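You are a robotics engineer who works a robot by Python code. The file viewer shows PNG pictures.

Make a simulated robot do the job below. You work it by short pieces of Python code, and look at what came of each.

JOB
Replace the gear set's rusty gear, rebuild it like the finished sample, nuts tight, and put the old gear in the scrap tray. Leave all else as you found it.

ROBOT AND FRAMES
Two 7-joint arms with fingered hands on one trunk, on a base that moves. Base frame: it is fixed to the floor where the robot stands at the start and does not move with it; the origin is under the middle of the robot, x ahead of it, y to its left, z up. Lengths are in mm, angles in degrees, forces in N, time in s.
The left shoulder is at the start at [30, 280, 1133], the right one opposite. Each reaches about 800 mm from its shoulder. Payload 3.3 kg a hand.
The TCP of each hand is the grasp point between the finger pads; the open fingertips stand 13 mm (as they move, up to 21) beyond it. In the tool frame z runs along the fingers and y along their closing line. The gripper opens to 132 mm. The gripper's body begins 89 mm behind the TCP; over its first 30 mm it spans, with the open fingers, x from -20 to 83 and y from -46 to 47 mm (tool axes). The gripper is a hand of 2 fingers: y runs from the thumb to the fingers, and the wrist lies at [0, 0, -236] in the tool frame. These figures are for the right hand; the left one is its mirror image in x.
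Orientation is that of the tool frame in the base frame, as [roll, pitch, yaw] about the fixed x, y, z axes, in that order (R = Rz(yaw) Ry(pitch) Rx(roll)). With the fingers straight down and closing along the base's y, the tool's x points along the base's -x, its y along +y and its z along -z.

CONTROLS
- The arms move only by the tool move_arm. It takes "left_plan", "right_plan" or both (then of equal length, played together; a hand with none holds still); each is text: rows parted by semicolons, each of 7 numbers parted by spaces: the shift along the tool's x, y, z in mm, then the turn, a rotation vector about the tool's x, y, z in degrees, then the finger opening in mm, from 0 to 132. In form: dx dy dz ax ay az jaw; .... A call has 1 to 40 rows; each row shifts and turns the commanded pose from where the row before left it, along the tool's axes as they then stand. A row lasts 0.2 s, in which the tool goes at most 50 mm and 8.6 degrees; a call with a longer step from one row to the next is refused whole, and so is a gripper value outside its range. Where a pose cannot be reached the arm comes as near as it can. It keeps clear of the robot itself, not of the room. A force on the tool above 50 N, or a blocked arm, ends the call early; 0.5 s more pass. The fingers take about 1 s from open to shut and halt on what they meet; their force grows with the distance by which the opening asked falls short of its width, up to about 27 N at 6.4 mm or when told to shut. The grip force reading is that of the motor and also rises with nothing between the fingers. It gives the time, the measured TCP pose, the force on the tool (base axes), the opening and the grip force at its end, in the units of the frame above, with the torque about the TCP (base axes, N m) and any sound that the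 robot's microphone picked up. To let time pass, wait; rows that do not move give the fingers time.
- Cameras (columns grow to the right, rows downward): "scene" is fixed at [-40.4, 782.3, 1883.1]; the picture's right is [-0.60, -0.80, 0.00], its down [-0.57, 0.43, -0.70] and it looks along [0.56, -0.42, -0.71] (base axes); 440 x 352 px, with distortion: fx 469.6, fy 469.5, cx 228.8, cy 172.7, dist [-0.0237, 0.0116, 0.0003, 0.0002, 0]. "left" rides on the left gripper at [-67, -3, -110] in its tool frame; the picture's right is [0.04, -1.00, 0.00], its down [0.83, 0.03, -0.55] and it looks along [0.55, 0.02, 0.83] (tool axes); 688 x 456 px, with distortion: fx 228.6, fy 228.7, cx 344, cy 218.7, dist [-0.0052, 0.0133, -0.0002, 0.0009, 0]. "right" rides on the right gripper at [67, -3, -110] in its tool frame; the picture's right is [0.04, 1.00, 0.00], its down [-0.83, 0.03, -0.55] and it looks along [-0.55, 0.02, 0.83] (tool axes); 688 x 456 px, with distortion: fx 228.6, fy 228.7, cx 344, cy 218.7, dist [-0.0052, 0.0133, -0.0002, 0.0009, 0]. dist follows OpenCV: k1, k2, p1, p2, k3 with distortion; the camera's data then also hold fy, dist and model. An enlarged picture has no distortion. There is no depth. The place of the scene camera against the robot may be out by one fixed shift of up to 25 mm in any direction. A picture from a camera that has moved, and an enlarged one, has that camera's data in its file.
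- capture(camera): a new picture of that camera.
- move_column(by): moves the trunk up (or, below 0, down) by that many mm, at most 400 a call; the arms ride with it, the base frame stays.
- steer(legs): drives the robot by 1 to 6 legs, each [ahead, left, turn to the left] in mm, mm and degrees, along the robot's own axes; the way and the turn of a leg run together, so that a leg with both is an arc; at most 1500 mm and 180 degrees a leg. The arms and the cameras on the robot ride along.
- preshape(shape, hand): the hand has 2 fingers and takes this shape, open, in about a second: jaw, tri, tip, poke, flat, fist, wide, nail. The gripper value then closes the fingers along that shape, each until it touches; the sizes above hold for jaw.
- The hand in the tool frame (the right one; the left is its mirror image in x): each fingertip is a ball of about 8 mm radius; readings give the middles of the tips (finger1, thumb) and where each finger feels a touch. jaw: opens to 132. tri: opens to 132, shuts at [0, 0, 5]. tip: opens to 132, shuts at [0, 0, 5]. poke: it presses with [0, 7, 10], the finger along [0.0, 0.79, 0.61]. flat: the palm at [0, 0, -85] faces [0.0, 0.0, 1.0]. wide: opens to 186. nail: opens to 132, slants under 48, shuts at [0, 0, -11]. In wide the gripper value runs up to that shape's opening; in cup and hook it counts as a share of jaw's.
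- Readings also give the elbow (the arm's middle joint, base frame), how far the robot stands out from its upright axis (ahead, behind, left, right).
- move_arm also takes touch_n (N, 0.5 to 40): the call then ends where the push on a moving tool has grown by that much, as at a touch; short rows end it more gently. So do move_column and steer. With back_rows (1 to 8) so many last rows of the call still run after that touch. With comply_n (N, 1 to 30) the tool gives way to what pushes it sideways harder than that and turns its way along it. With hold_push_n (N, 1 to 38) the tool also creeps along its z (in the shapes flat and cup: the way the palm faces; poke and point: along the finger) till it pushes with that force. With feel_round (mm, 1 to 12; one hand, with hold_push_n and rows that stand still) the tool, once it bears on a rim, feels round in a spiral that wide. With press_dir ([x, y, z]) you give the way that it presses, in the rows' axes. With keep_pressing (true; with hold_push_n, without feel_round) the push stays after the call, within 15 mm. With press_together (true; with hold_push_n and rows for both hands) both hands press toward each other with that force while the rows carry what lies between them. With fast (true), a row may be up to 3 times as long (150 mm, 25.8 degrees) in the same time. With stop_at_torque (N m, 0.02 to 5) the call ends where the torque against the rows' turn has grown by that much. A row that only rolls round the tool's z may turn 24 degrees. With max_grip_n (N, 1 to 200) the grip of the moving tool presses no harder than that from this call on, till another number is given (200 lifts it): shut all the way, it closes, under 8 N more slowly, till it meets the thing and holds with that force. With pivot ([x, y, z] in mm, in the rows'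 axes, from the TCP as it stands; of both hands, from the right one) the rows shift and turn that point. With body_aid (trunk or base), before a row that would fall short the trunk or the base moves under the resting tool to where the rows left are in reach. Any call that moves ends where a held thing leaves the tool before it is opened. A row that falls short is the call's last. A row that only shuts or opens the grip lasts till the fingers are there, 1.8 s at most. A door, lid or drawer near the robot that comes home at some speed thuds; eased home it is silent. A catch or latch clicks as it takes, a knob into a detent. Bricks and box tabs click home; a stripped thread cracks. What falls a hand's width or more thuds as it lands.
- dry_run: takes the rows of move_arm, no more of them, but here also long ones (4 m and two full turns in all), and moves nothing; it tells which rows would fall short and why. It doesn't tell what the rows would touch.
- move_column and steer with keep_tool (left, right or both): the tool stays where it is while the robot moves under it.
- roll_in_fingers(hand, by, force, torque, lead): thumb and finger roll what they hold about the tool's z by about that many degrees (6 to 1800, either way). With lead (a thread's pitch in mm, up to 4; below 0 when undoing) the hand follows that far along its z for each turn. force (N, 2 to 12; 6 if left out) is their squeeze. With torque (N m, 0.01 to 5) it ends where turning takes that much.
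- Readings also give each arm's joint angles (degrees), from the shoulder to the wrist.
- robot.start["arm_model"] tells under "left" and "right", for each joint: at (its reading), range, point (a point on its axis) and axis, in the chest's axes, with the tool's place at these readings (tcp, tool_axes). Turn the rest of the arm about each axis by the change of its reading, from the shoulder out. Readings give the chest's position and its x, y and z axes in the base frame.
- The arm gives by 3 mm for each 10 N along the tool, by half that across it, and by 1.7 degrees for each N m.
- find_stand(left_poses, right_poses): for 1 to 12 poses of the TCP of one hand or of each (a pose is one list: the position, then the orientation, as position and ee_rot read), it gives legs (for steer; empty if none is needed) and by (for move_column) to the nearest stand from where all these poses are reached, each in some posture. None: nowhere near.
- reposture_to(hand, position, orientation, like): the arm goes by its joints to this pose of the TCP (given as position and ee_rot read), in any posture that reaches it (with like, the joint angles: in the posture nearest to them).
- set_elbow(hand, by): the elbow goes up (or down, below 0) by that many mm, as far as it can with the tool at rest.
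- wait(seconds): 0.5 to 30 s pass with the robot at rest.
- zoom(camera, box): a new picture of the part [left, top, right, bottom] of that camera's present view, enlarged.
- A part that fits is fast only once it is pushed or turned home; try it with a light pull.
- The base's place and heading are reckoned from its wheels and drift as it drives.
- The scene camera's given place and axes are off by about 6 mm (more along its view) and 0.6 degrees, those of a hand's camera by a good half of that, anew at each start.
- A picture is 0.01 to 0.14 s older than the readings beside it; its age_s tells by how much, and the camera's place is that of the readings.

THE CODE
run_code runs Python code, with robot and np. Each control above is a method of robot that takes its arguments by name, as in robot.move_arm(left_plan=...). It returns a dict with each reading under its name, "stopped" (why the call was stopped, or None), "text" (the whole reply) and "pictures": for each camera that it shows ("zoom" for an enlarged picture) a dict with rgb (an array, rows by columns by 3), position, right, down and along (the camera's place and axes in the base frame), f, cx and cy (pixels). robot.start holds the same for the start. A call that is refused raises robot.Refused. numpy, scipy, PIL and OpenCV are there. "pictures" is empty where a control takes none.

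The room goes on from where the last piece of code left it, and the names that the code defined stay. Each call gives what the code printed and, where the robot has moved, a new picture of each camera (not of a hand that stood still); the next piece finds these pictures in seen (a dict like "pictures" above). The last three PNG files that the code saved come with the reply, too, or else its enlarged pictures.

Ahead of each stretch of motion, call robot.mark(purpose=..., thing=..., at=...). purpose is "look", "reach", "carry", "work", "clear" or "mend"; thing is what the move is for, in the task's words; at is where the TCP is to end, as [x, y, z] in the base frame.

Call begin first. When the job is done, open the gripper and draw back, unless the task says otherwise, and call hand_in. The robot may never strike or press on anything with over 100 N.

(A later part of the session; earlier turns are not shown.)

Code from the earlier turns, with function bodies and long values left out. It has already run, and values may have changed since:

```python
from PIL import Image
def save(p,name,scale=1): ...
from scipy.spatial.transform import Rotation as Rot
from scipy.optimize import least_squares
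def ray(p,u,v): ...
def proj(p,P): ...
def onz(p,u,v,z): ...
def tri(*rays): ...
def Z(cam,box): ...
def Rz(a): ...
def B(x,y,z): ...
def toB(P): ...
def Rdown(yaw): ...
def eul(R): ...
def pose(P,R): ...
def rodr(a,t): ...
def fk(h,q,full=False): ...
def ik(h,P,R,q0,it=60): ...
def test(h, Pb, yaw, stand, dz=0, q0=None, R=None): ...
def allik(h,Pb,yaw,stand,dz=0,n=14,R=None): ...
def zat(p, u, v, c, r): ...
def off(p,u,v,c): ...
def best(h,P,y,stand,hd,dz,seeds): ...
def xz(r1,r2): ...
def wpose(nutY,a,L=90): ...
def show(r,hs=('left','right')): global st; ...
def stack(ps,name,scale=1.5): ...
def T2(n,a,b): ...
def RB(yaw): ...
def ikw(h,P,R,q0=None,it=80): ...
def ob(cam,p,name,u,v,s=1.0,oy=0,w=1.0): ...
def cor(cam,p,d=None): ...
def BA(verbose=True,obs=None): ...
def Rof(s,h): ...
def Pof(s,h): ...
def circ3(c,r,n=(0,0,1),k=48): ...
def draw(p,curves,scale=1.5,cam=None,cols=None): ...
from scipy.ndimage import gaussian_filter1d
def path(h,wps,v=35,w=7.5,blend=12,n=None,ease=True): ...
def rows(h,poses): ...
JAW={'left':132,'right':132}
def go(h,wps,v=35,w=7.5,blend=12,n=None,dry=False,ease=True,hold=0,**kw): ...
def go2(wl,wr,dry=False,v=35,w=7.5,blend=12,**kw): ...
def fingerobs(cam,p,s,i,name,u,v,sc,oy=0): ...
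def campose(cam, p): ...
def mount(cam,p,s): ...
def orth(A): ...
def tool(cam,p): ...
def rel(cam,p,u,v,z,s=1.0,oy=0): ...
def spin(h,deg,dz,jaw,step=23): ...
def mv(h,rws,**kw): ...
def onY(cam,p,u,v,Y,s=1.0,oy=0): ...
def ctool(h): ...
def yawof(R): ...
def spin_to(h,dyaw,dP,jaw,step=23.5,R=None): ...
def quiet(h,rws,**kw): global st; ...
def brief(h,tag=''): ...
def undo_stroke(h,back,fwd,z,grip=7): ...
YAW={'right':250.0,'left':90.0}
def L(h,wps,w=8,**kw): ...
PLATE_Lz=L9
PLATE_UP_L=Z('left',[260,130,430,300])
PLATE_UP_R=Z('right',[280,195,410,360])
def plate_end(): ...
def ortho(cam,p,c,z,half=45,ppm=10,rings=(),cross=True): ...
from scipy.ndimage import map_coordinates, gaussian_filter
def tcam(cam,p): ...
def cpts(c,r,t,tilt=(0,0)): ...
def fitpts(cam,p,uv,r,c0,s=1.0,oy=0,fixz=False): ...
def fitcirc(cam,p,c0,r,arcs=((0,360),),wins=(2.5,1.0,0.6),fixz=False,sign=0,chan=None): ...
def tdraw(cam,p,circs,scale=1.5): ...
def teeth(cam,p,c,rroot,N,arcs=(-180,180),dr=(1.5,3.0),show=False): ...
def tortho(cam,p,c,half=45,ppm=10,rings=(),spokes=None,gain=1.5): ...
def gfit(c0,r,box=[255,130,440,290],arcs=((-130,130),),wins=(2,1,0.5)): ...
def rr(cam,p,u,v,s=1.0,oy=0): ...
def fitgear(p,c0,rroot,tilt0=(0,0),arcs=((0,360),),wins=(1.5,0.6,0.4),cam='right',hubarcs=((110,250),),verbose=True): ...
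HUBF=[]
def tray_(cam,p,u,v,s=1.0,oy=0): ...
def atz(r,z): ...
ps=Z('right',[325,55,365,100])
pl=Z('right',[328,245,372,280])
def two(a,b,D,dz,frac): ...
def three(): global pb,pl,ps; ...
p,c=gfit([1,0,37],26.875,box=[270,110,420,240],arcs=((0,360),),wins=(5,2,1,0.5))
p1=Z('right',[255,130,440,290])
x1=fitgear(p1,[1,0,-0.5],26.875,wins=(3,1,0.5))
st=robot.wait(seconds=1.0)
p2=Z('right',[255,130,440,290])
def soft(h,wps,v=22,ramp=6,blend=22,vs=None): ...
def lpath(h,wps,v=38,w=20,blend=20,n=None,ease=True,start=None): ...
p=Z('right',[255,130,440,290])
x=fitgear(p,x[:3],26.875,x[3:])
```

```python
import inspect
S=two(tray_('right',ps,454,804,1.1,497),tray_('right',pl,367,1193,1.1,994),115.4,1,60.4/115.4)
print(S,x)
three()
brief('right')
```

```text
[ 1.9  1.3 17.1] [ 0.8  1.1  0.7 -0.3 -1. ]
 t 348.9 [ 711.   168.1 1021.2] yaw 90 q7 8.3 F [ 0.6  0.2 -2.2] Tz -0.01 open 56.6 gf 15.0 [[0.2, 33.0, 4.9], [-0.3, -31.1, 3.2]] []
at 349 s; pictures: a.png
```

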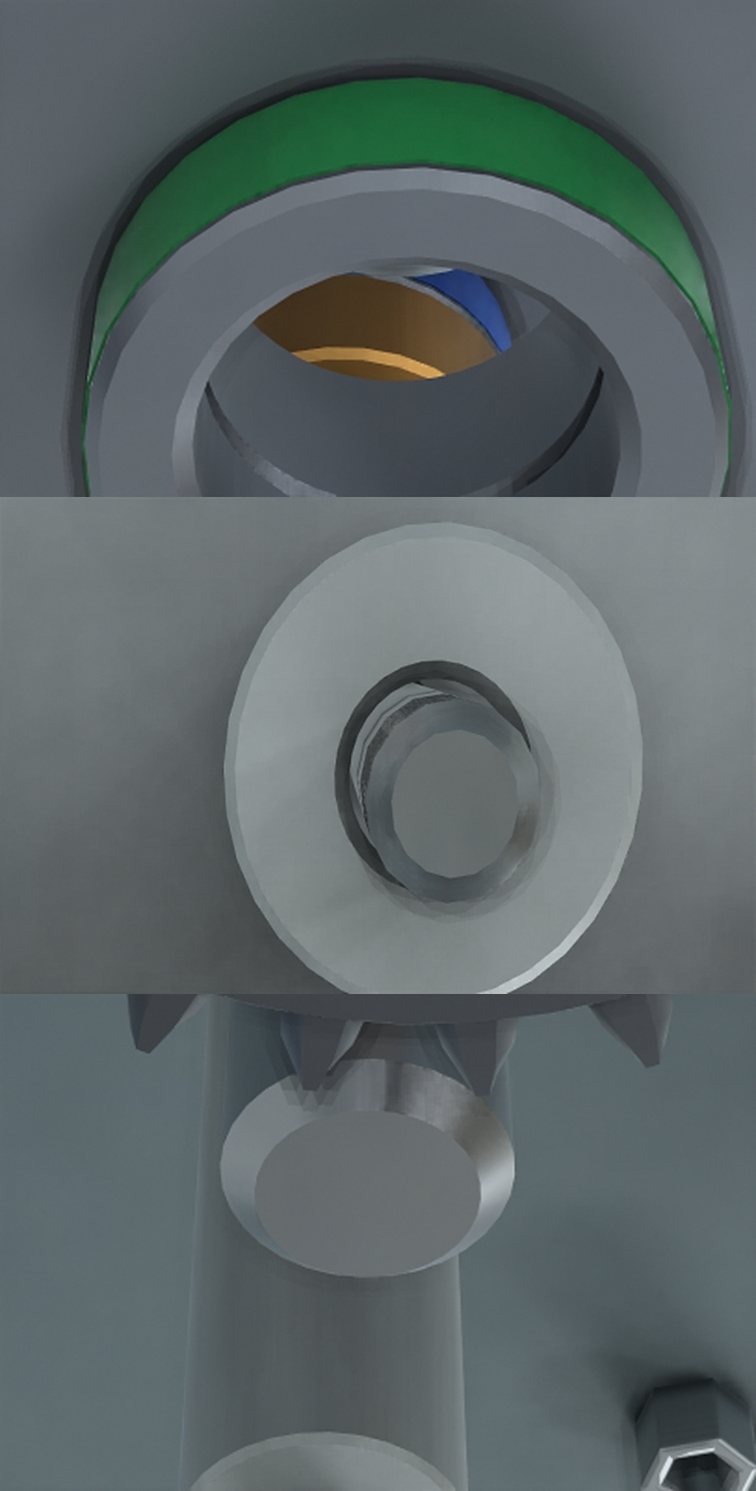

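```python
robot.mark(purpose='carry',thing='right green gear',at=B(711,167,967.5).tolist())
r=quiet('right',['1.3 0.1 1 0 0 0 0']+['0 0 2 0 0 0 0']*6+['0 0 5 0 0 0 0']*7+['0 0 2 0 0 0 0']*5,touch_n=4)
brief('right')
p=Z('right',[270,130,430,290]);save(p['rgb'],'a.png') if False else None
```

```text
STOP stopped in row 19 (right hand): the force on the tool changed by as much as was asked; the commanded pose now lies on the row's line, as far along as the tool got
 t 353.4 [710.5 167.6 968.1] yaw 90 q7 6.7 F [ 0.6  0.6 -1. ] Tz -0.02 open 56.5 gf 15.0 [[0.1, 33.5, 4.9], [0.0, -30.9, 4.2]] []
at 353 s; pictures: scene, right, 618_zoom.png
```

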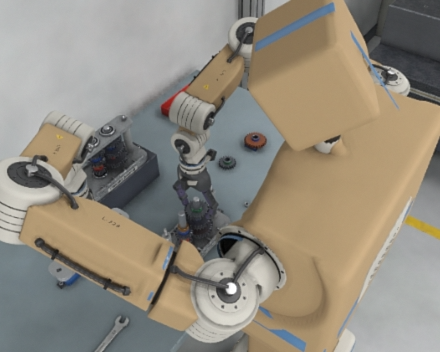

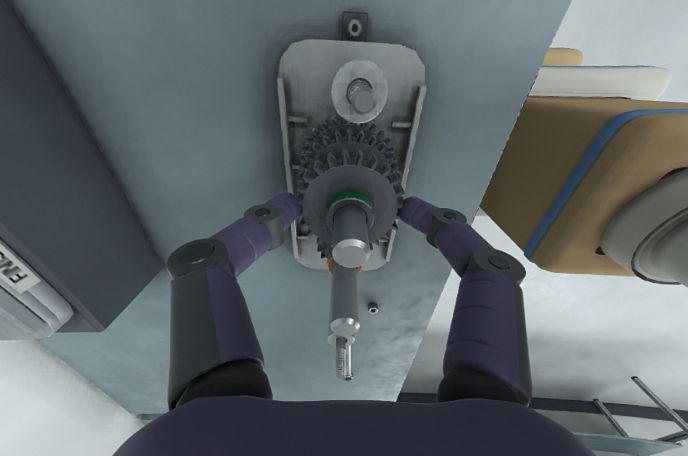

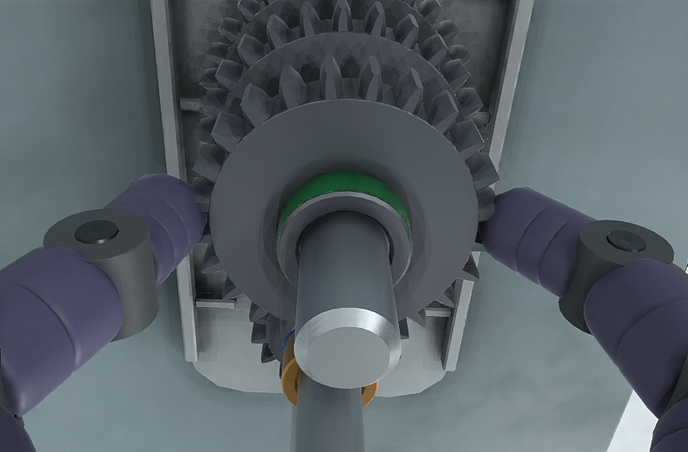

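```python
robot.mark(purpose='clear',thing='right green gear',at=B(710.5,167.6,1032).tolist())
r=quiet('right',['0 0 0 0 0 0 76'],max_grip_n=15)
robot.mark(purpose='reach',thing='left green gear',at=B(801.5,-96.4,897).tolist())
r=L('right',[(710.5,167.6,1036,90,76),(760,60,1036,90,72),(801.5,-96.4,960,90,68),(801.5,-96.4,897,90,68)],v=30,blend=18,ease=True)
brief('right')
print(HUBF)
p=Z('right',[280,140,410,260])
```

```text
t 358.7 [799.8 -96.8 895.7] yaw 90 q7 -36.8 F [ 0.  -0.9  0. ] Tz -0.02 open 67.8 gf 0.0 None []
 t 358.7 [799.8 -96.8 895.7] yaw 90 q7 -36.8 F [ 0.  -0.9  0. ] Tz -0.02 open 67.8 gf 0.0 None []
[]
at 359 s; pictures: scene, right, 625_zoom.png
```

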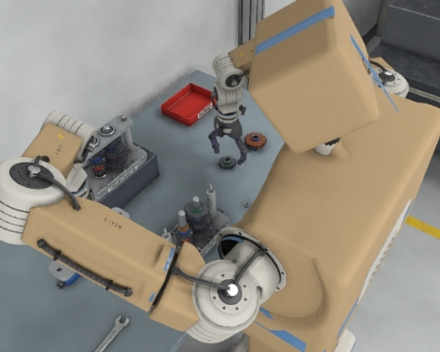

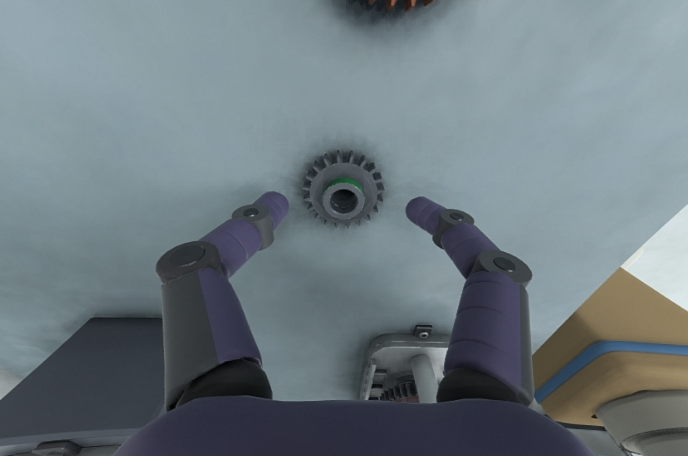

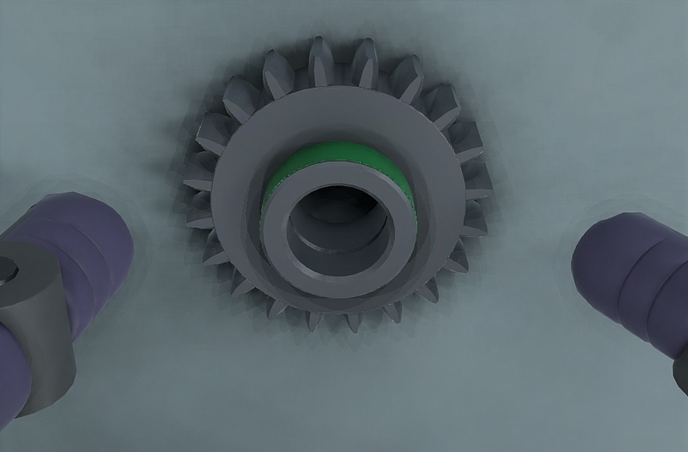

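```python
x=fitgear(p,[0,-1.5,22],21.875,arcs=((-130,130),),wins=(3,1.5,0.6,0.4))
c,e=fitcirc('right',p,x[:3],21.875,arcs=((-130,130),),wins=(1,0.5));print(c,e)
tortho('right',p,c,40,10,[21.875,27.5],(20,9,21.875,30))
```

```text
   pose [-0.88, -2.33, 21.84, -0.29, -0.42] 0.06
[-0.8 -2.3 21.7] 0.07
at 359 s; pictures: none, as the robot has not moved
```

```python
im=tortho('right',p,c,34,12,[21.875,27.5],(20,0,21.875,32));Image.fromarray(im).save('a.png')
```

```text
at 359 s; pictures: a.png
```

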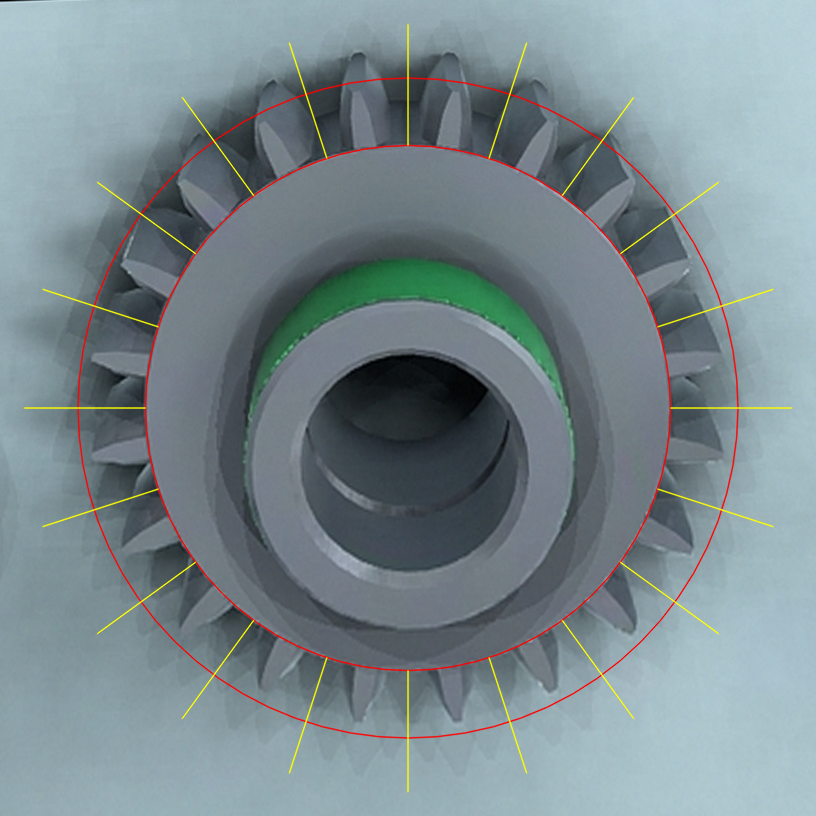

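```python
robot.mark(purpose='reach',thing='left green gear',at=B(802,-95,873.5).tolist())
r=quiet('right',['-0.9 -1.3 5 0 0 0 68','-0.8 -1.1 5 0 0 0 66','0 0 5 0 0 0 64','0 0 3 0 0 0 64']+['0 0 1.5 0 0 0 64']*6,touch_n=3)
brief('right')
p,c=gfit([0.9,0,0],21.875)
```

```text
STOP stopped in row 10 (right hand): the force on the tool changed by as much as was asked; the commanded pose now lies on the row's line, as far along as the tool got
 t 361.2 [802.4 -93.9 874.2] yaw 90 q7 -37.9 F [ 0.1 -0.   0.4] Tz 0.0 open 64.4 gf 0.1 [[-0.2, 40.9, 14.6], None] []
   gear in hand [2.34, 0.15, 0.31] 0.06
at 361 s; pictures: scene, right, 629_zoom.png
```

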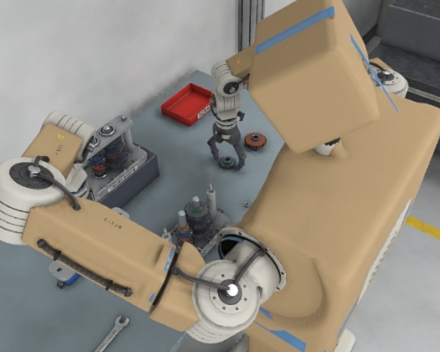

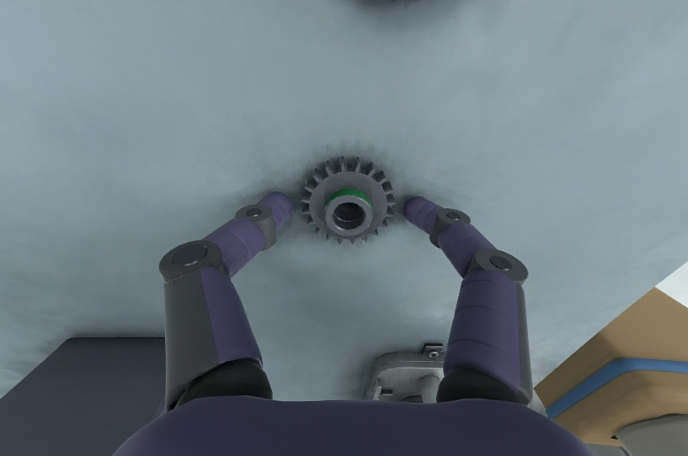

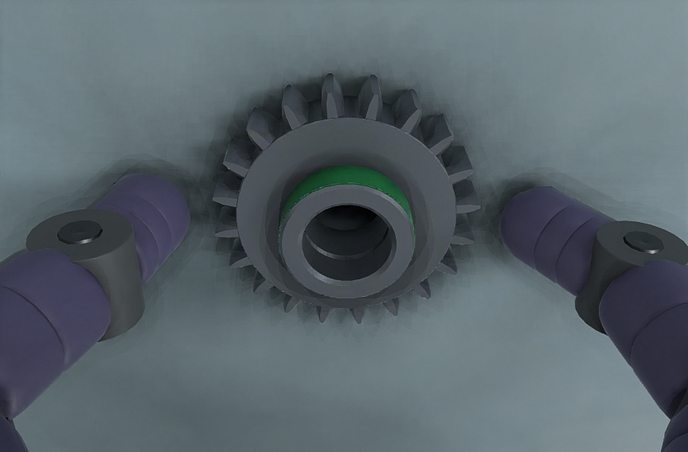

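```python
r=quiet('right',['1.4 0 0 0 0 0 64','0 0 0 0 0 0 64'])
r=quiet('right',['0 0 0 0 0 0 64']*2+['0 0 0 0 0 0 0']*3,hold_push_n=8,max_grip_n=15)
brief('right')
p=Z('right',[255,130,440,290]);x=fitgear(p,[0.9,0,0],21.875,arcs=((-130,130),),wins=(2,1,0.5,0.4))
```

```text
t 363.4 [802.6 -95.9 871.7] yaw 90 q7 -38.3 F [-0.9  0.8  7.6] Tz 0.01 open 49.5 gf 14.4 [[-0.2, 30.4, 6.7], [-0.3, -27.0, 6.2]] []
   pose [0.85, 2.08, -0.7, -0.05, -1.16] 0.07
at 363 s; pictures: scene, right, 634_zoom.png
```

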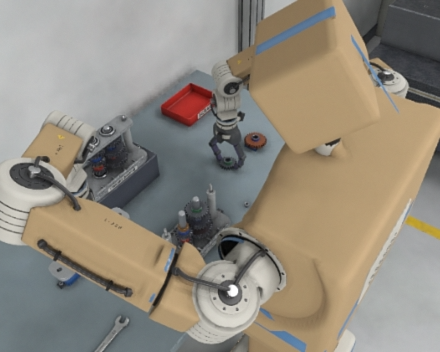

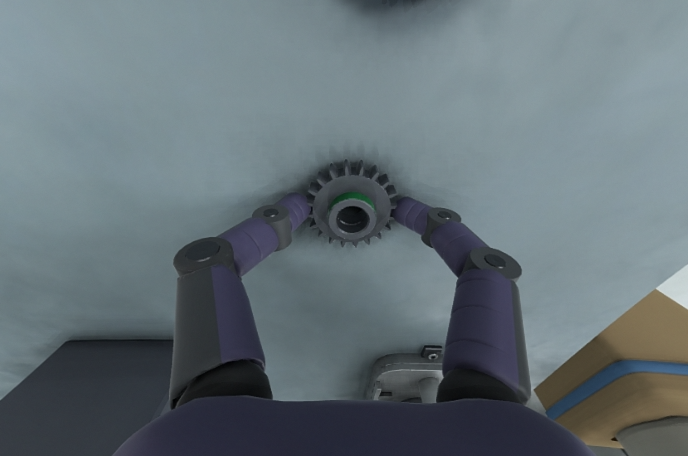

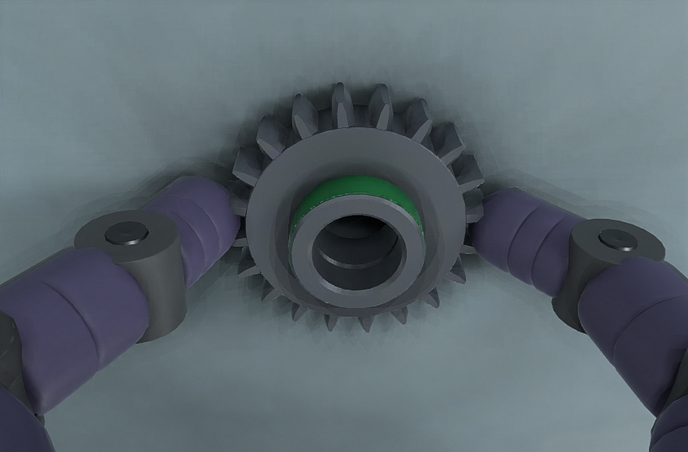

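```python
robot.mark(purpose='carry',thing='left green gear',at=B(709.5,222.7,1022).tolist())
r=quiet('right',['0 0 -1 0 0 0 0','0 0 -2 0 0 0 0','0 0 -2 0 0 0 0','0 0 -3 0 0 0 0','0 0 -3 0 0 0 0','0 0 -3 0 0 0 0','0 0 -2 0 0 0 0'])
brief('right')
p=Z('right',[255,130,440,290]);x=fitgear(p,x[:3],21.875,arcs=((-130,130),),wins=(2,1,0.5,0.4))
if not r['stopped'] and x[2]<1.8 and abs(x[4])<4:
    r=L('right',[(795,-60,1000,88,0),(760,90,1034,84,0),(709.5,221.5,1034,81,0),(709.5,221.5,1022,81,0)],v=17,blend=16,ease=5)
    p=Z('right',[255,130,440,290]);x=fitgear(p,x[:3],21.875,arcs=((-130,130),),wins=(2,1,0.5,0.4))
```

```text
t 365.3 [803.2 -95.2 886.3] yaw 90 q7 -37.7 F [ 0.8 -0.5 -2.2] Tz -0.01 open 47.4 gf 15.0 [[-0.3, 29.5, 5.0], [0.7, -24.6, 4.4]] []
   pose [0.9, 2.86, 0.13, 0.64, -0.78] 0.08
 t 372.6 [ 709.9  220.2 1020.8] yaw 81 q7 16.5 F [ 0.1  0.3 -1.5] Tz 0.0 open 47.4 gf 15.0 [[0.4, 30.1, 5.7], [0.5, -23.7, 3.3]] []
   pose [0.88, 2.67, 0.3, 0.48, -0.66] 0.08
at 373 s; pictures: scene, right, 638_zoom.png, 642_zoom.png
```

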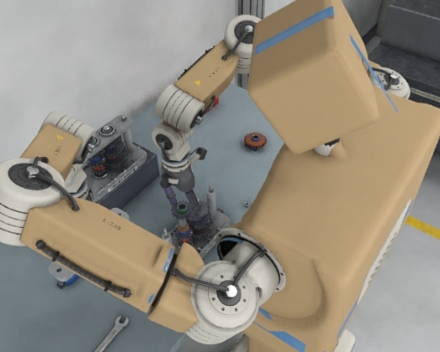

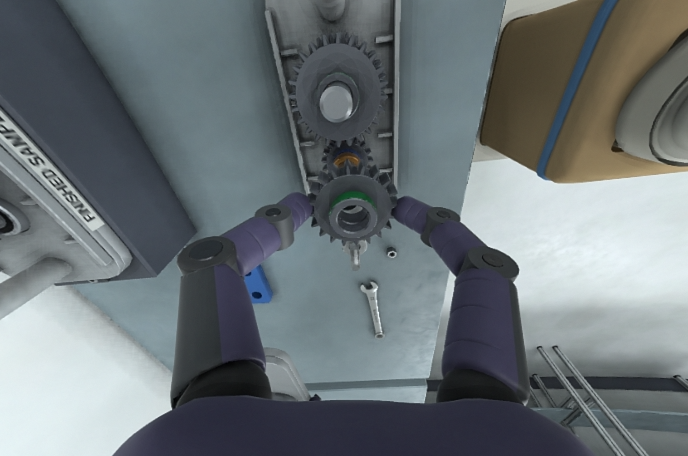

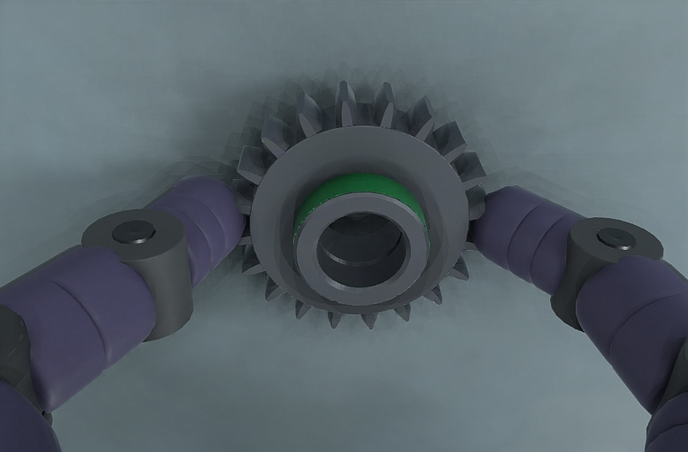

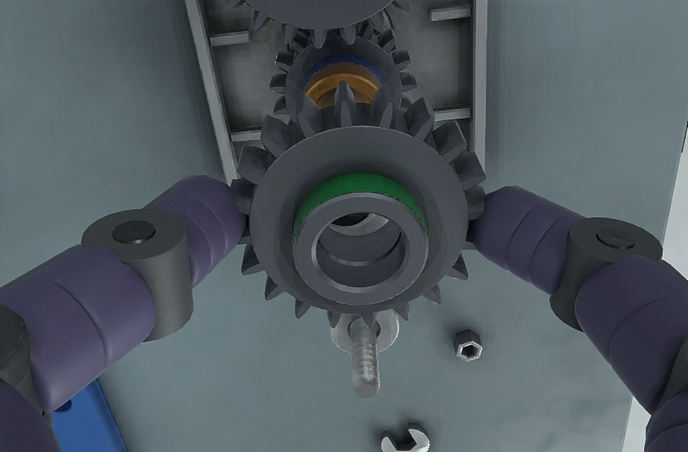

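```python
pb=Z('right',[326,192,378,229]);ps=Z('right',[310,80,362,126]);pl=Z('right',[336,238,376,275]);stack([pb,ps,pl],'a.png',1.0)
print(pb['rgb'].shape,ps['rgb'].shape,pl['rgb'].shape)
```

```text
(452, 688, 3) (452, 688, 3) (452, 688, 3)
at 373 s; pictures: a.png
```

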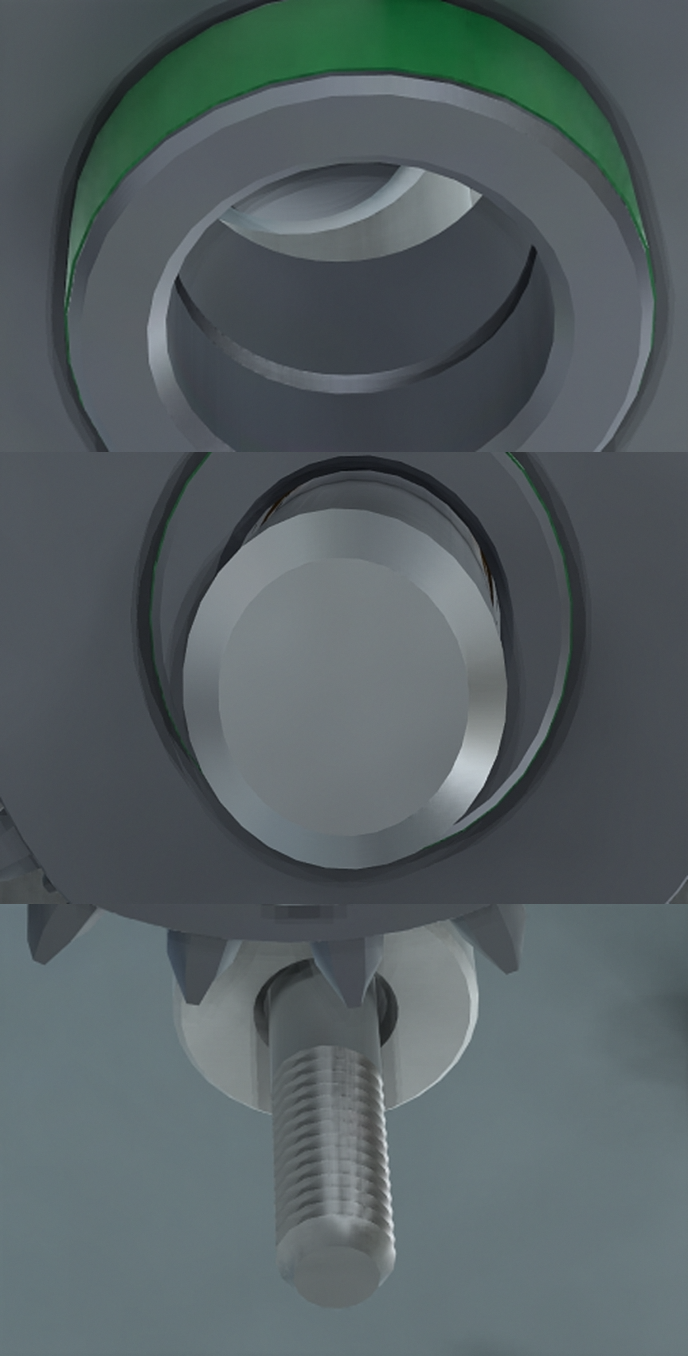

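```python
S=two(tray_('right',pl,336,1277,1.0,904),tray_('right',ps,344,697,1.0,452),115.4,1,60.4/115.4);print(S)
cR,e=fitcirc('right',ps,atz(tray_('right',ps,344,697,1.0,452),S[2]),6.3,arcs=((0,360),),wins=(0.6,0.3));print(cR,e)
Rr=Rot.from_rotvec(np.radians([x[3],x[4],0])).as_matrix();bb=x[:3]+Rr@[0,0,12];print(bb,S-bb)
full=Z('right',[270,30,420,260])
cR2,e=fitcirc('right',full,cR+[0,0,37],26.875,arcs=((0,360),),wins=(1.5,0.5));print(cR2,e)
im1=tortho('right',full,cR2,36,8,[26.875],(24,9+7.5,26.875,35));im2=tortho('right',full,x[:3],36,8,[21.875],(20,0,21.875,30))
Image.fromarray(np.vstack([im1,im2])).save('a.png')
```

```text
[-1.7  0.1 15.5]
[52.5 -8.1 15.1] 0.01
[ 0.7  2.6 12.3] [-2.5 -2.4  3.2]
[52.6 -7.6 53.2] 0.11
at 373 s; pictures: a.png
```

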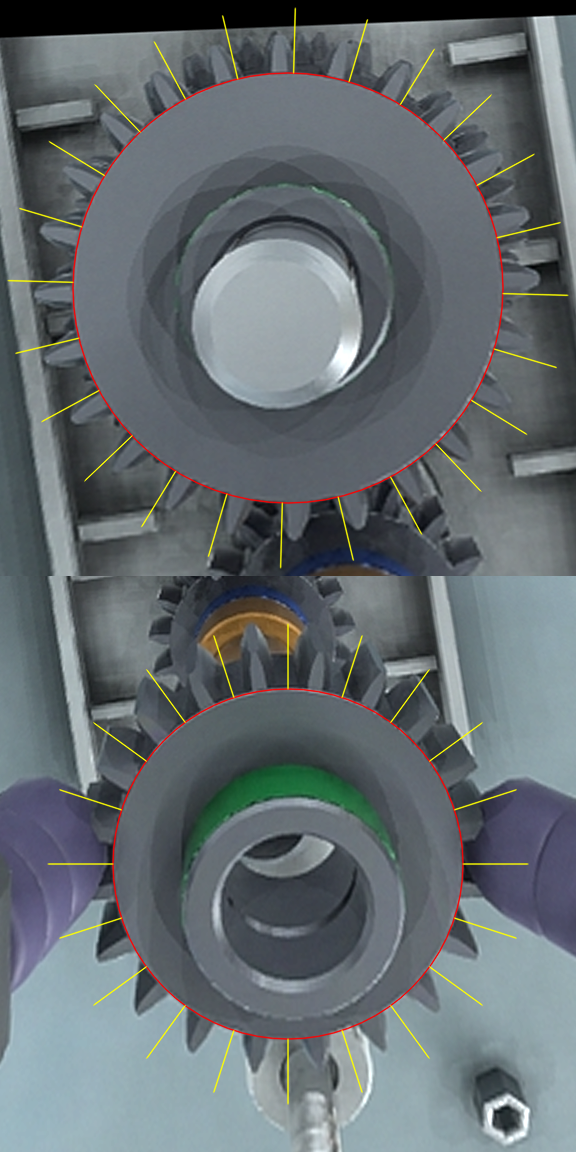

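```python
robot.mark(purpose='carry',thing='left green gear',at=B(712,222.5,967.5).tolist())
r=quiet('right',['-1.2 -1.2 0 0 0 1 0','-1.2 -1.2 0.5 0 0 1 0']+['0 0 2 0 0 0 0']*6+['0 0 5 0 0 0 0']*5+['0 0 2 0 0 0 0']*11,touch_n=4)
brief('right')
full=Z('right',[270,30,430,270])
x=fitgear(full,x[:3],21.875,arcs=((-130,130),),wins=(2,1,0.5,0.4))
cR2,e=fitcirc('right',full,[54.5,-7.5,0.5],26.875,arcs=((0,360),),wins=(2,1,0.5));print(cR2,e)
```

```text
STOP stopped in row 24 (right hand): the force on the tool changed by as much as was asked; the commanded pose now lies on the row's line, as far along as the tool got
 t 378.1 [710.5 222.9 966.4] yaw 79 q7 16.6 F [ 1.5 -0.5  0.2] Tz -0.01 open 47.3 gf 14.9 [[-0.6, 28.3, 4.1], [0.0, -25.5, 4.6]] []
   pose [0.89, 2.06, 0.14, 0.31, -2.24] 0.11
[54.7 -8.8  0.4] 0.14
at 378 s; pictures: scene, right, 650_zoom.png
```

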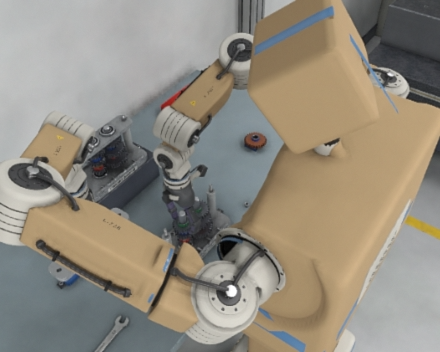

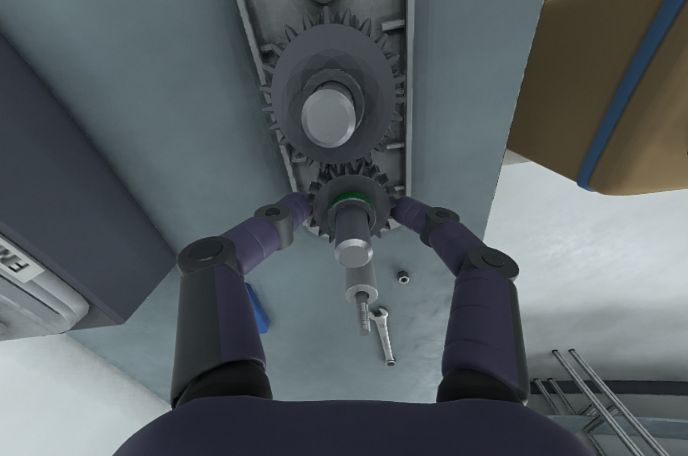

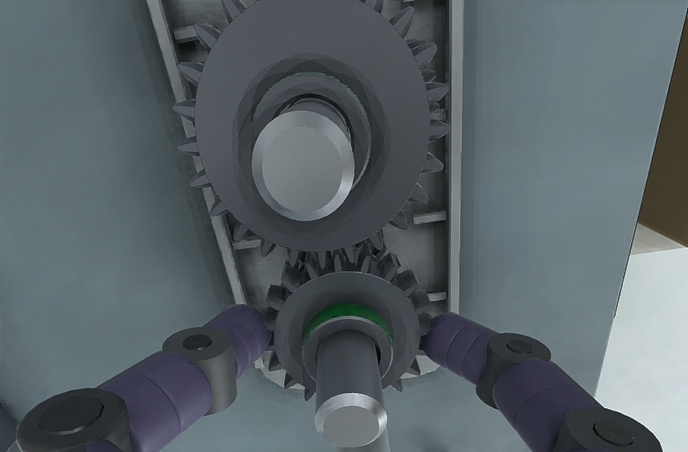

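```python
robot.mark(purpose='clear',thing='left green gear',at=B(709,57,1050).tolist())
r=quiet('right',['0 0 0 0 0 0 68'])
r=L('right',[(710.5,222.9,1040,79,68),(709,57,1050,90,34)],v=28,blend=14,ease=True)
pa=Z('right',[280,195,410,360])
pl_=Z('left',[260,130,430,300])
print(plate_end())
stack([pa,PLATE_UP_R],'a.png',1.0)
stack([pl_,PLATE_UP_L,PLATE_Lz],'b.png',1.0)
```

```text
t 382.1 [ 711.2   55.1 1049.2] yaw 90 q7 4.9 F [ 1.3 -0.3  0.1] Tz 0.02 open 33.8 gf 0.0 None []
(np.int64(318), {'position': array([ 614.7,  709.3, 1159.4]), 'right': array([1. , 0.3, 0. ]), 'down': array([ 0.2, -0.8,  0.5]), 'along': array([ 0.1, -0.5, -0.8]), 'f': 1720.3, 'cx': 299.2, 'cy': -423.7, 'age_s': 0.035, 'rgb': array([[[ 35,  38,  40],
        [ 27,  30,  31],
        [ 20,  22,  22],
        ...,
        [ 89,  98,  99],
        [ 89,  98,  99],
        [ 89,  98, 100]],

       [[ 32,  36,  37],
        [ 26,  29,  30],
        [ 22,  24,  24],
        ...,
        [ 89,  98,  99],
        [ 90,  99,  99],
        [ 89,  97,  98]],

       [[ 34,  37,  38],
        [ 27,  30,  31],
        [ 24,  26,  26],
        ...,
        [ 89,  98,  99],
        [ 89,  98,  99],
        [ 90,  98,  99]],

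       ...,

       [[ 87,  89,  91],
        [ 87,  89,  91],
        [ 84,  87,  89],
        ...,
        [115, 127, 127],
        [116, 127, 128],
        [115, 127, 127]],

       [[ 89,  91,  94],
        [ 86,  88,  90],
        [ 86,  88,  90],
        ...,
        [116, 127, 128],
        [114, 125, 127],
        [115, 127, 128]],

       [[ 89,  90,  93],
        [ 87,  89,  91],
        [ 84,  87,  88],
        ...,
        [115, 125, 127],
        [114, 125, 128],
        [114, 127, 129]]], shape=(452, 688, 3), dtype=uint8)})
at 382 s; pictures: scene, right, a.png, b.png
```

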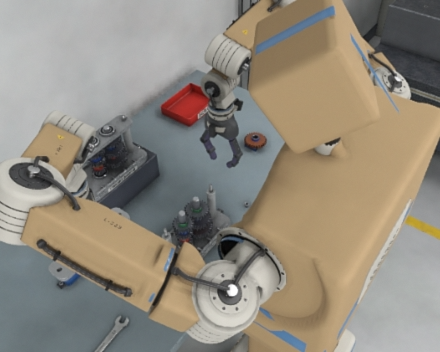

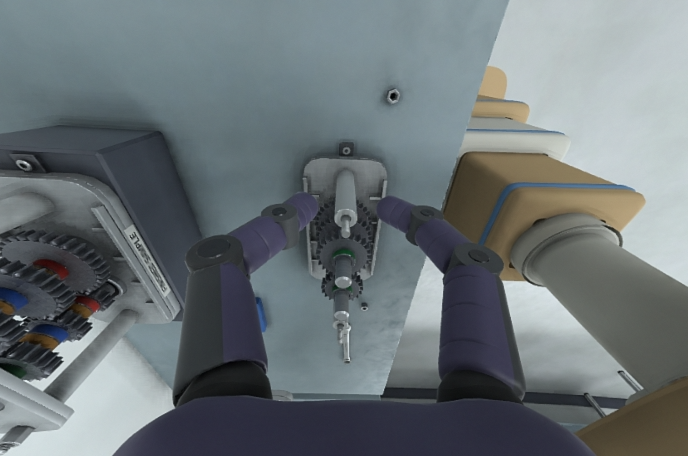

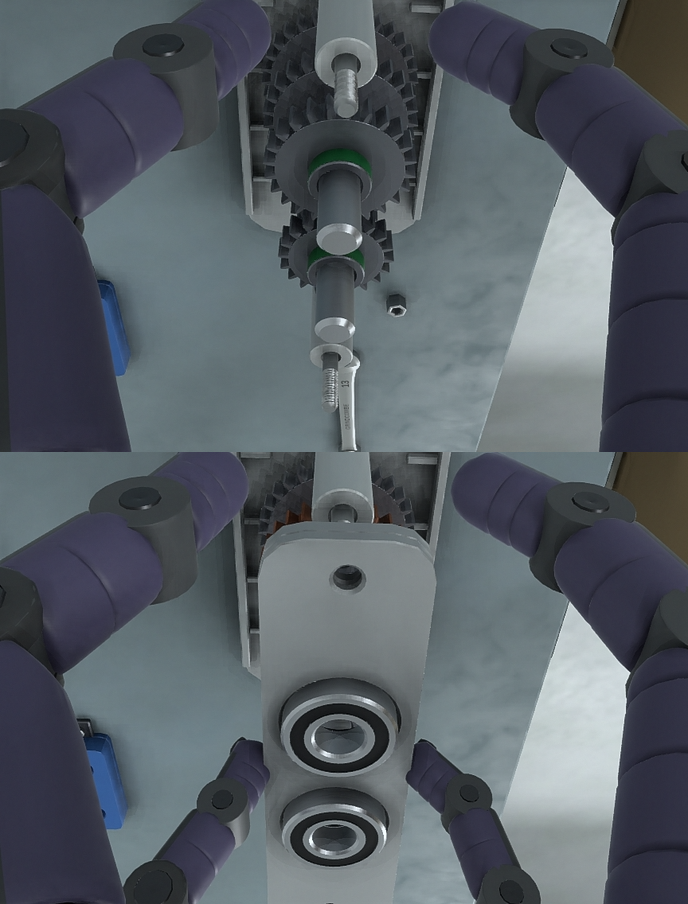

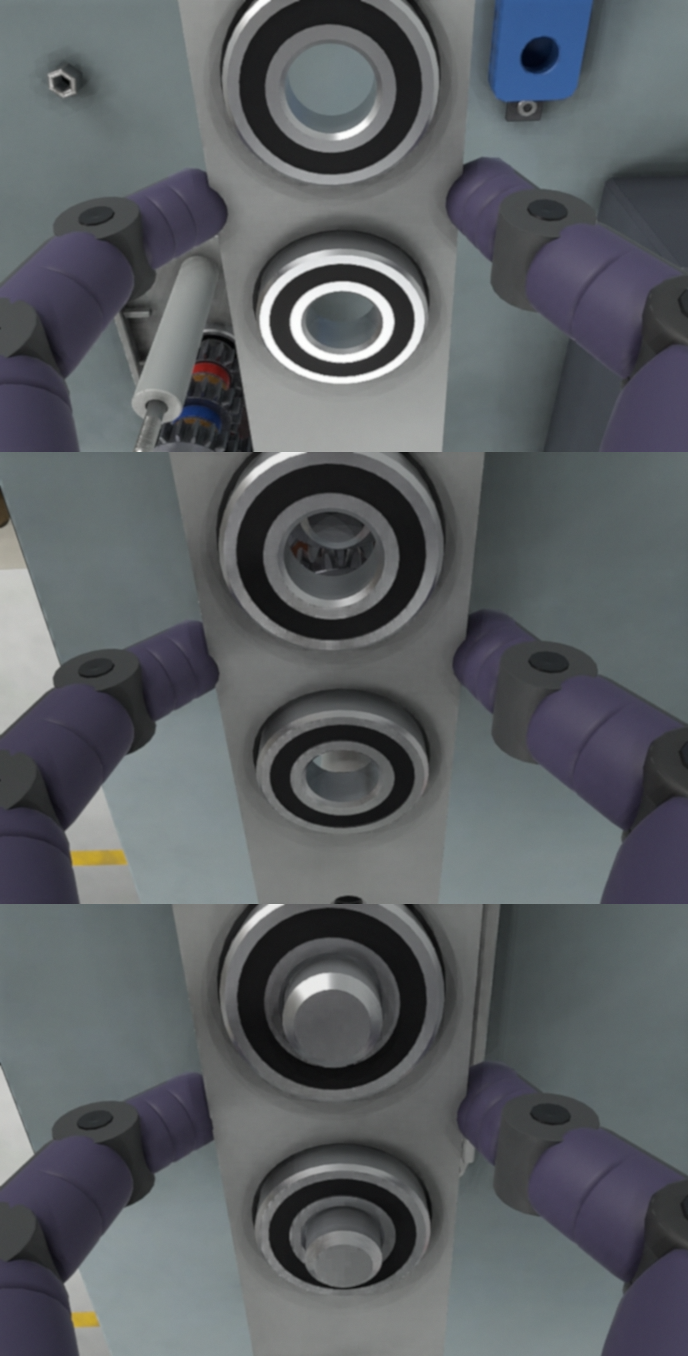

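```python
brief('left')
for nm,p in (('seat',PLATE_Lz),('up',PLATE_UP_L),('now',pl_)):
    out=[]
    for (u,v) in {'seat':((331,92),(343,320)),'up':((331,101),(342,323)),'now':((331,90),(342,323))}[nm]:
        out.append(atz(tray_('left',p,u,v),-7))
    print(nm,np.round(out,2).tolist(),np.linalg.norm(out[0]-out[1]))
pz=Z('left',[230,40,450,340]);save(pz,'a.png') if False else None
```

```text
t 382.1 [ 797.6  424.  1048.9] yaw 90 q7 -20.5 F [-0.5 -0.4 -4.1] Tz 0.01 open 47.0 gf 20.1 [[0.2, 27.7, 5.2], [0.2, -26.8, 3.4]] []
seat [[-29.52, 0.33, -7.0], [24.25, 0.28, -7.0]] 53.771111225402606
up [[-27.84, 0.41, -7.0], [25.15, 0.55, -7.0]] 52.99290113295273
now [[-29.89, 0.31, -7.0], [25.15, 0.55, -7.0]] 55.03523482432327
at 382 s; pictures: 661_zoom.png
```

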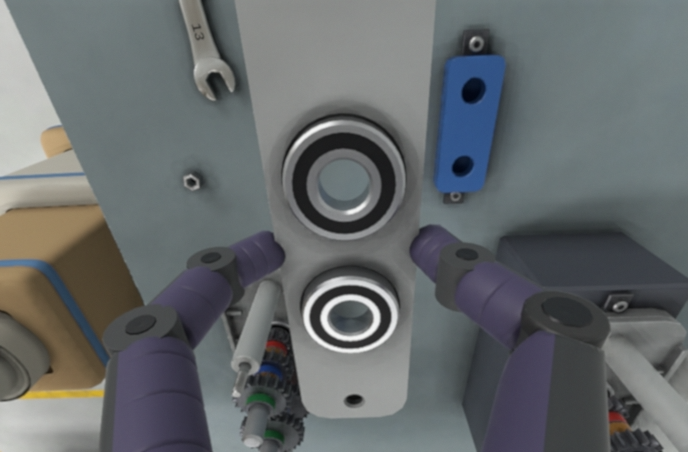

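```python
def platefit(p,x0,radii=None,cam='left',wins=(2.0,1.0,0.5),free=False):
    q=tcam(cam,p);g=gaussian_filter(p['rgb'].astype(float).mean(2),1.0);o=q['position']
    x=np.array(x0,float);rad=np.array(radii,float);t=np.radians(np.arange(0,360,3.))
    H,W=g.shape
    for w in wins:
        Rr=Rot.from_rotvec(np.radians(x[3:6])).as_matrix();E=[]
        for cx_ in (-27.5,27.5):
            for k,(r,sg) in enumerate(zip(rad,(-1,1))):
                ds=np.linspace(-w,w,41)
                f=lambda rr_: x[:3]+np.c_[cx_+rr_*np.cos(t),rr_*np.sin(t),0*t]@Rr.T
                uv=proj(q,f(r+0*t));ok=(uv[:,0]>8)&(uv[:,0]<W-8)&(uv[:,1]>12)&(uv[:,1]<H-8)
                prof=np.array([map_coordinates(g,proj(q,f(r+d+0*t))[:,::-1].T,order=1,mode='nearest') for d in ds])
                i=(sg*np.gradient(prof,axis=0)).argmax(0);E.append((cx_,k,(f(r+ds[i])-o)[ok]))
        def res(y):
            Rr=Rot.from_rotvec(np.radians(y[3:6])).as_matrix();oo=Rr.T@(o-y[:3]);out=[];rr_=y[6:8] if free else rad
            for cx_,k,D in E:
                Dl=D@Rr;X=oo+Dl*((0-oo[2])/Dl[:,2])[:,None];out.append(np.linalg.norm(X[:,:2]-[cx_,0],axis=1)-rr_[k])
            return np.concatenate(out)
        so=least_squares(res,np.r_[x,rad] if free else x,loss='cauchy',f_scale=0.12);x=so.x[:6]
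        if free: rad=so.x[6:8]
    print('   plate',np.round(x,2).tolist(),np.round(rad,2).tolist(),round(float(np.median(np.abs(so.fun))),3))
    return x,rad
xs,rad=platefit(PLATE_Lz,[-1,0.3,-5,0,0,0],[11.5,16.8],free=True)
xu,rad2=platefit(PLATE_UP_L,[0,0.3,-3,0,0,0],[11.5,16.8],free=True)
xn,rad3=platefit(pl_,[-1,0.3,-3,0,0,0],[11.2,16.5],free=True)
xn,_=platefit(pl_,xn,rad2)
xn,_=platefit(pz,xn,rad2)
for nm,p in (('a',pl_),('b',PLATE_UP_L),('c',PLATE_Lz)): print(p['f'],p['cx'],p['cy'])
```

```text
plate [1.06, 0.37, -4.06, -0.05, 0.25, -0.07] [12.54, 17.44] 0.076
   plate [0.25, 0.58, -7.13, -0.06, -3.1, 0.24] [12.09, 16.75] 0.038
   plate [-0.73, 0.64, -4.29, -0.44, 2.2, 0.11] [12.08, 16.75] 0.04
   plate [-0.72, 0.64, -4.26, -0.45, 2.21, 0.11] [12.09, 16.75] 0.031
   plate [-0.77, 0.72, -4.04, -0.52, 2.17, 0.16] [12.09, 16.75] 0.092
607.9 341.6 235.8
607.9 341.6 235.8
607.9 341.6 235.8
at 382 s; pictures: none, as the robot has not moved
```

```python
xs,_=platefit(PLATE_Lz,[-1.5,0.4,-7.5,0,0,0],rad2,wins=(1.2,0.7,0.4))
robot.mark(purpose='carry',thing='top plate',at=B(710,194.4,1026).tolist())
r=L('left',[(730,280,1049,90,0),(710,194.4,1044,90,0),(710,194.4,1030,90,0)],v=11,blend=12,ease=6)
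pl_=Z('left',[230,40,450,340]);xn,_=platefit(pl_,xn,rad2)
pa=Z('right',[280,195,410,360]);print(plate_end()[0])
stack([pl_,pa],'a.png',1.0)
```

```text
plate [-0.49, 0.44, -8.15, -0.08, 0.54, 0.34] [12.09, 16.75] 0.04
 t 388.5 [ 707.7  193.5 1030.3] yaw 90 q7 3.6 F [ 0.6  0.5 -4.5] Tz 0.03 open 46.9 gf 19.3 [[0.5, 27.2, 5.5], [-0.1, -26.7, 4.5]] []
   plate [-0.8, 0.54, -3.81, -0.48, 2.46, 0.14] [12.09, 16.75] 0.099
319
at 389 s; pictures: scene, left, a.png
```

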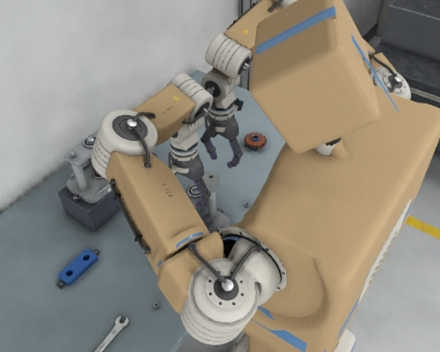

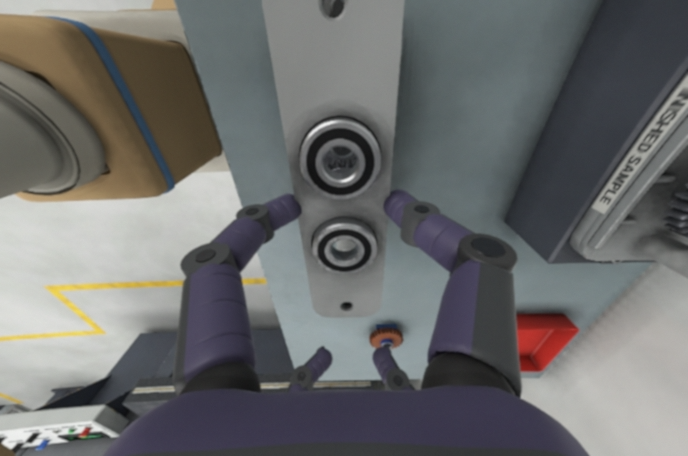

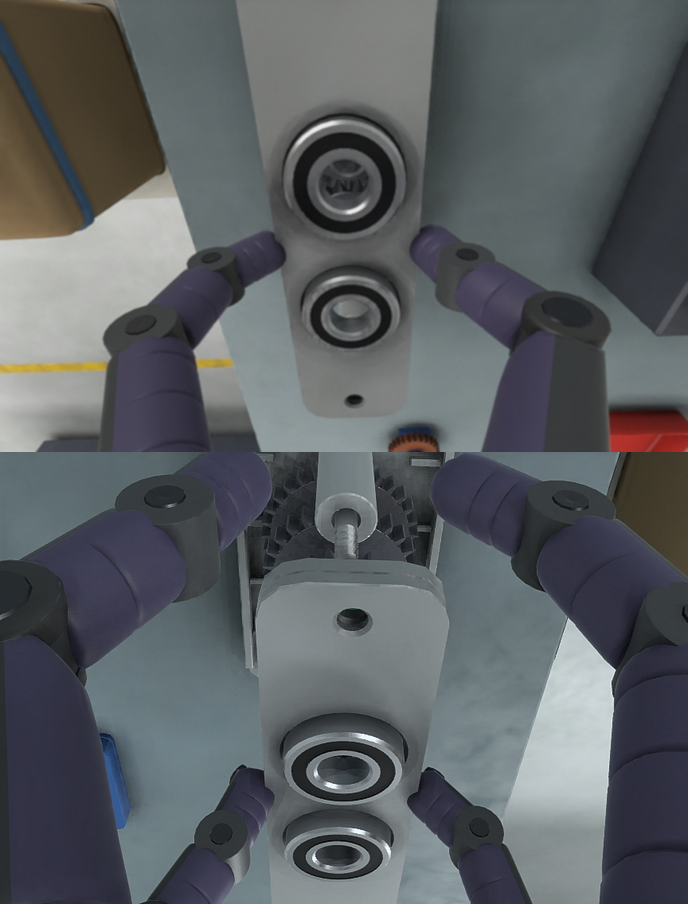

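```python
import os,glob
print(sorted(glob.glob('*.png'))[-30:],os.getcwd())
pts={'sR':(347,109),'R':(340,238),'L':(334,329),'sL':(331,405)}
ry={k:tray_('right',pa,*v) for k,v in pts.items()}
from scipy.optimize import brentq
z=brentq(lambda z:np.linalg.norm(atz(ry['sR'],z+1)-atz(ry['sL'],z+1))-176,0,100)
for k in ry: print(k,atz(ry[k],z+(1 if k[0]=='s' else 0)))
pr=Z('right',[305,225,375,350])
xr,_=platefit(pr,[-138,-2,14,0,0,0],rad2,cam='right',wins=(3,2,1,0.5))
ph=Z('left',[305,0,365,40])
phR=Z('right',[322,205,368,268])
stack([pr,phR,ph],'a.png',1.0)
```

```text
['a.png', 'b.png', 'c.png'] /workdir/runs/start0
sR [-53.1   2.   48.3]
R [-112.2    2.    47.3]
L [-167.9    1.6   47.3]
sL [-229.1    2.2   48.3]
   plate [-144.34, -4.82, 18.96, -2.74, -3.68, 1.26] [12.09, 16.75] 0.343
at 389 s; pictures: a.png
```

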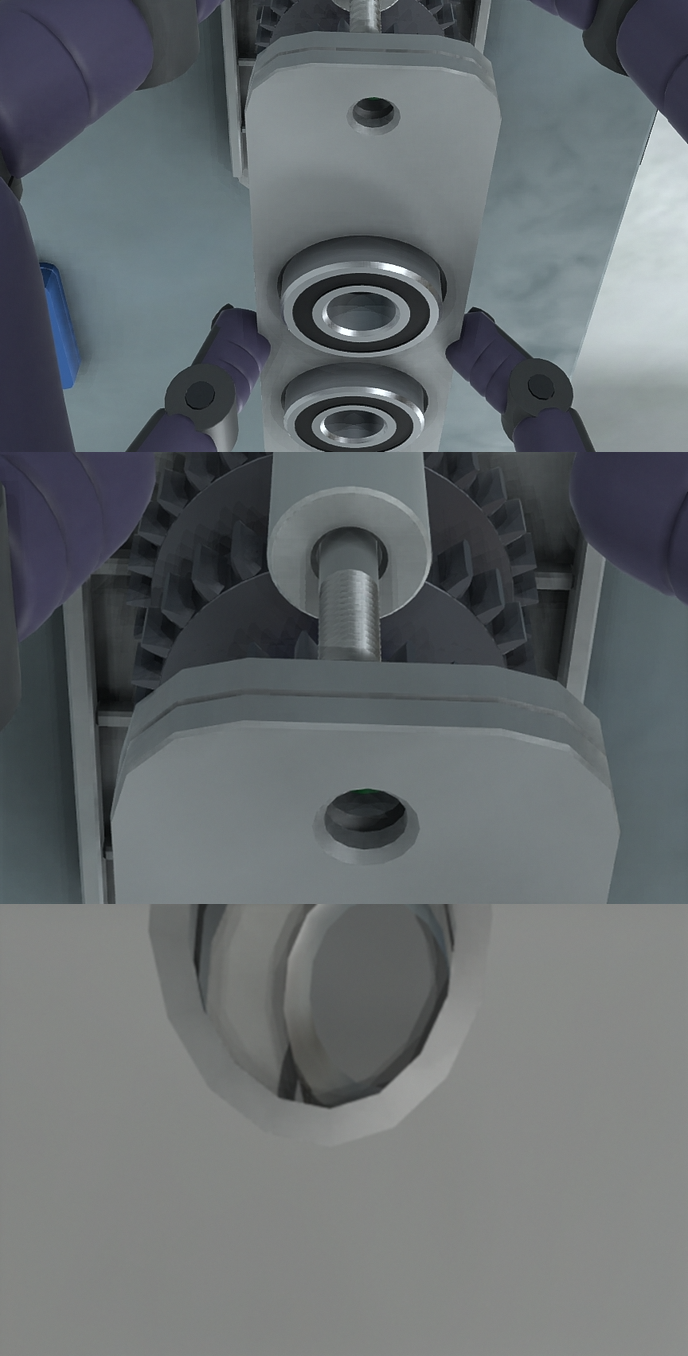

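```python
a=tray_('right',pr,361,310);b=tray_('right',pr,354,425);h=tray_('right',pr,373.5,115.5)
for z_ in (12,14,16,18): print(z_,atz(a,z_),atz(b,z_),atz(h,z_+5.5))
pr=Z('right',[305,235,375,362])
m=(atz(a,15)+atz(b,15))/2
xr,_=platefit(pr,[*m,0,0,0],rad2,cam='right',wins=(2,1,0.6,0.4))
cH,e=fitcirc('right',phR,atz(tray_('right',phR,366,827,1,452),21),5.6,wins=(1.2,0.6,0.3),fixz=True);print('holeR',cH,e)
# left camera
Rr=Rot.from_rotvec(np.radians(xn[3:6])).as_matrix()
for s in (-88,88): print('hole',xn[:3]+Rr@[s,0,5.5])
zs=1030.3-1003
print('studL',atz(tray_('left',ph,381,985,1,904),zs), 'holeL',atz(tray_('left',ph,322,960,1,904),5))
pb=Z('left',[322,140,358,182]);pc=Z('left',[328,228,362,262])
stack([pb,pc,pr],'a.png',1.0)
```

```text
12 [-108.7    2.8   12. ] [-160.5    2.9   12. ] [-50.5   3.1  17.5]
14 [-111.6    2.9   14. ] [-164.3    3.1   14. ] [-52.4   3.2  19.5]
16 [-114.5    3.    16. ] [-168.     3.2   16. ] [-54.2   3.3  21.5]
18 [-117.4    3.2   18. ] [-171.8    3.4   18. ] [-56.1   3.5  23.5]
   plate [-139.55, 2.94, 14.09, -0.52, 1.95, -0.15] [12.09, 16.75] 0.094
holeR [-54.2   3.3  21. ] 0.08
hole [-88.5   0.4   5.5]
hole [87.4  0.8 -2.1]
studL [-89.8  -1.4  27.3] holeL [-87.    0.3   5. ]
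at 389 s; pictures: a.png
```

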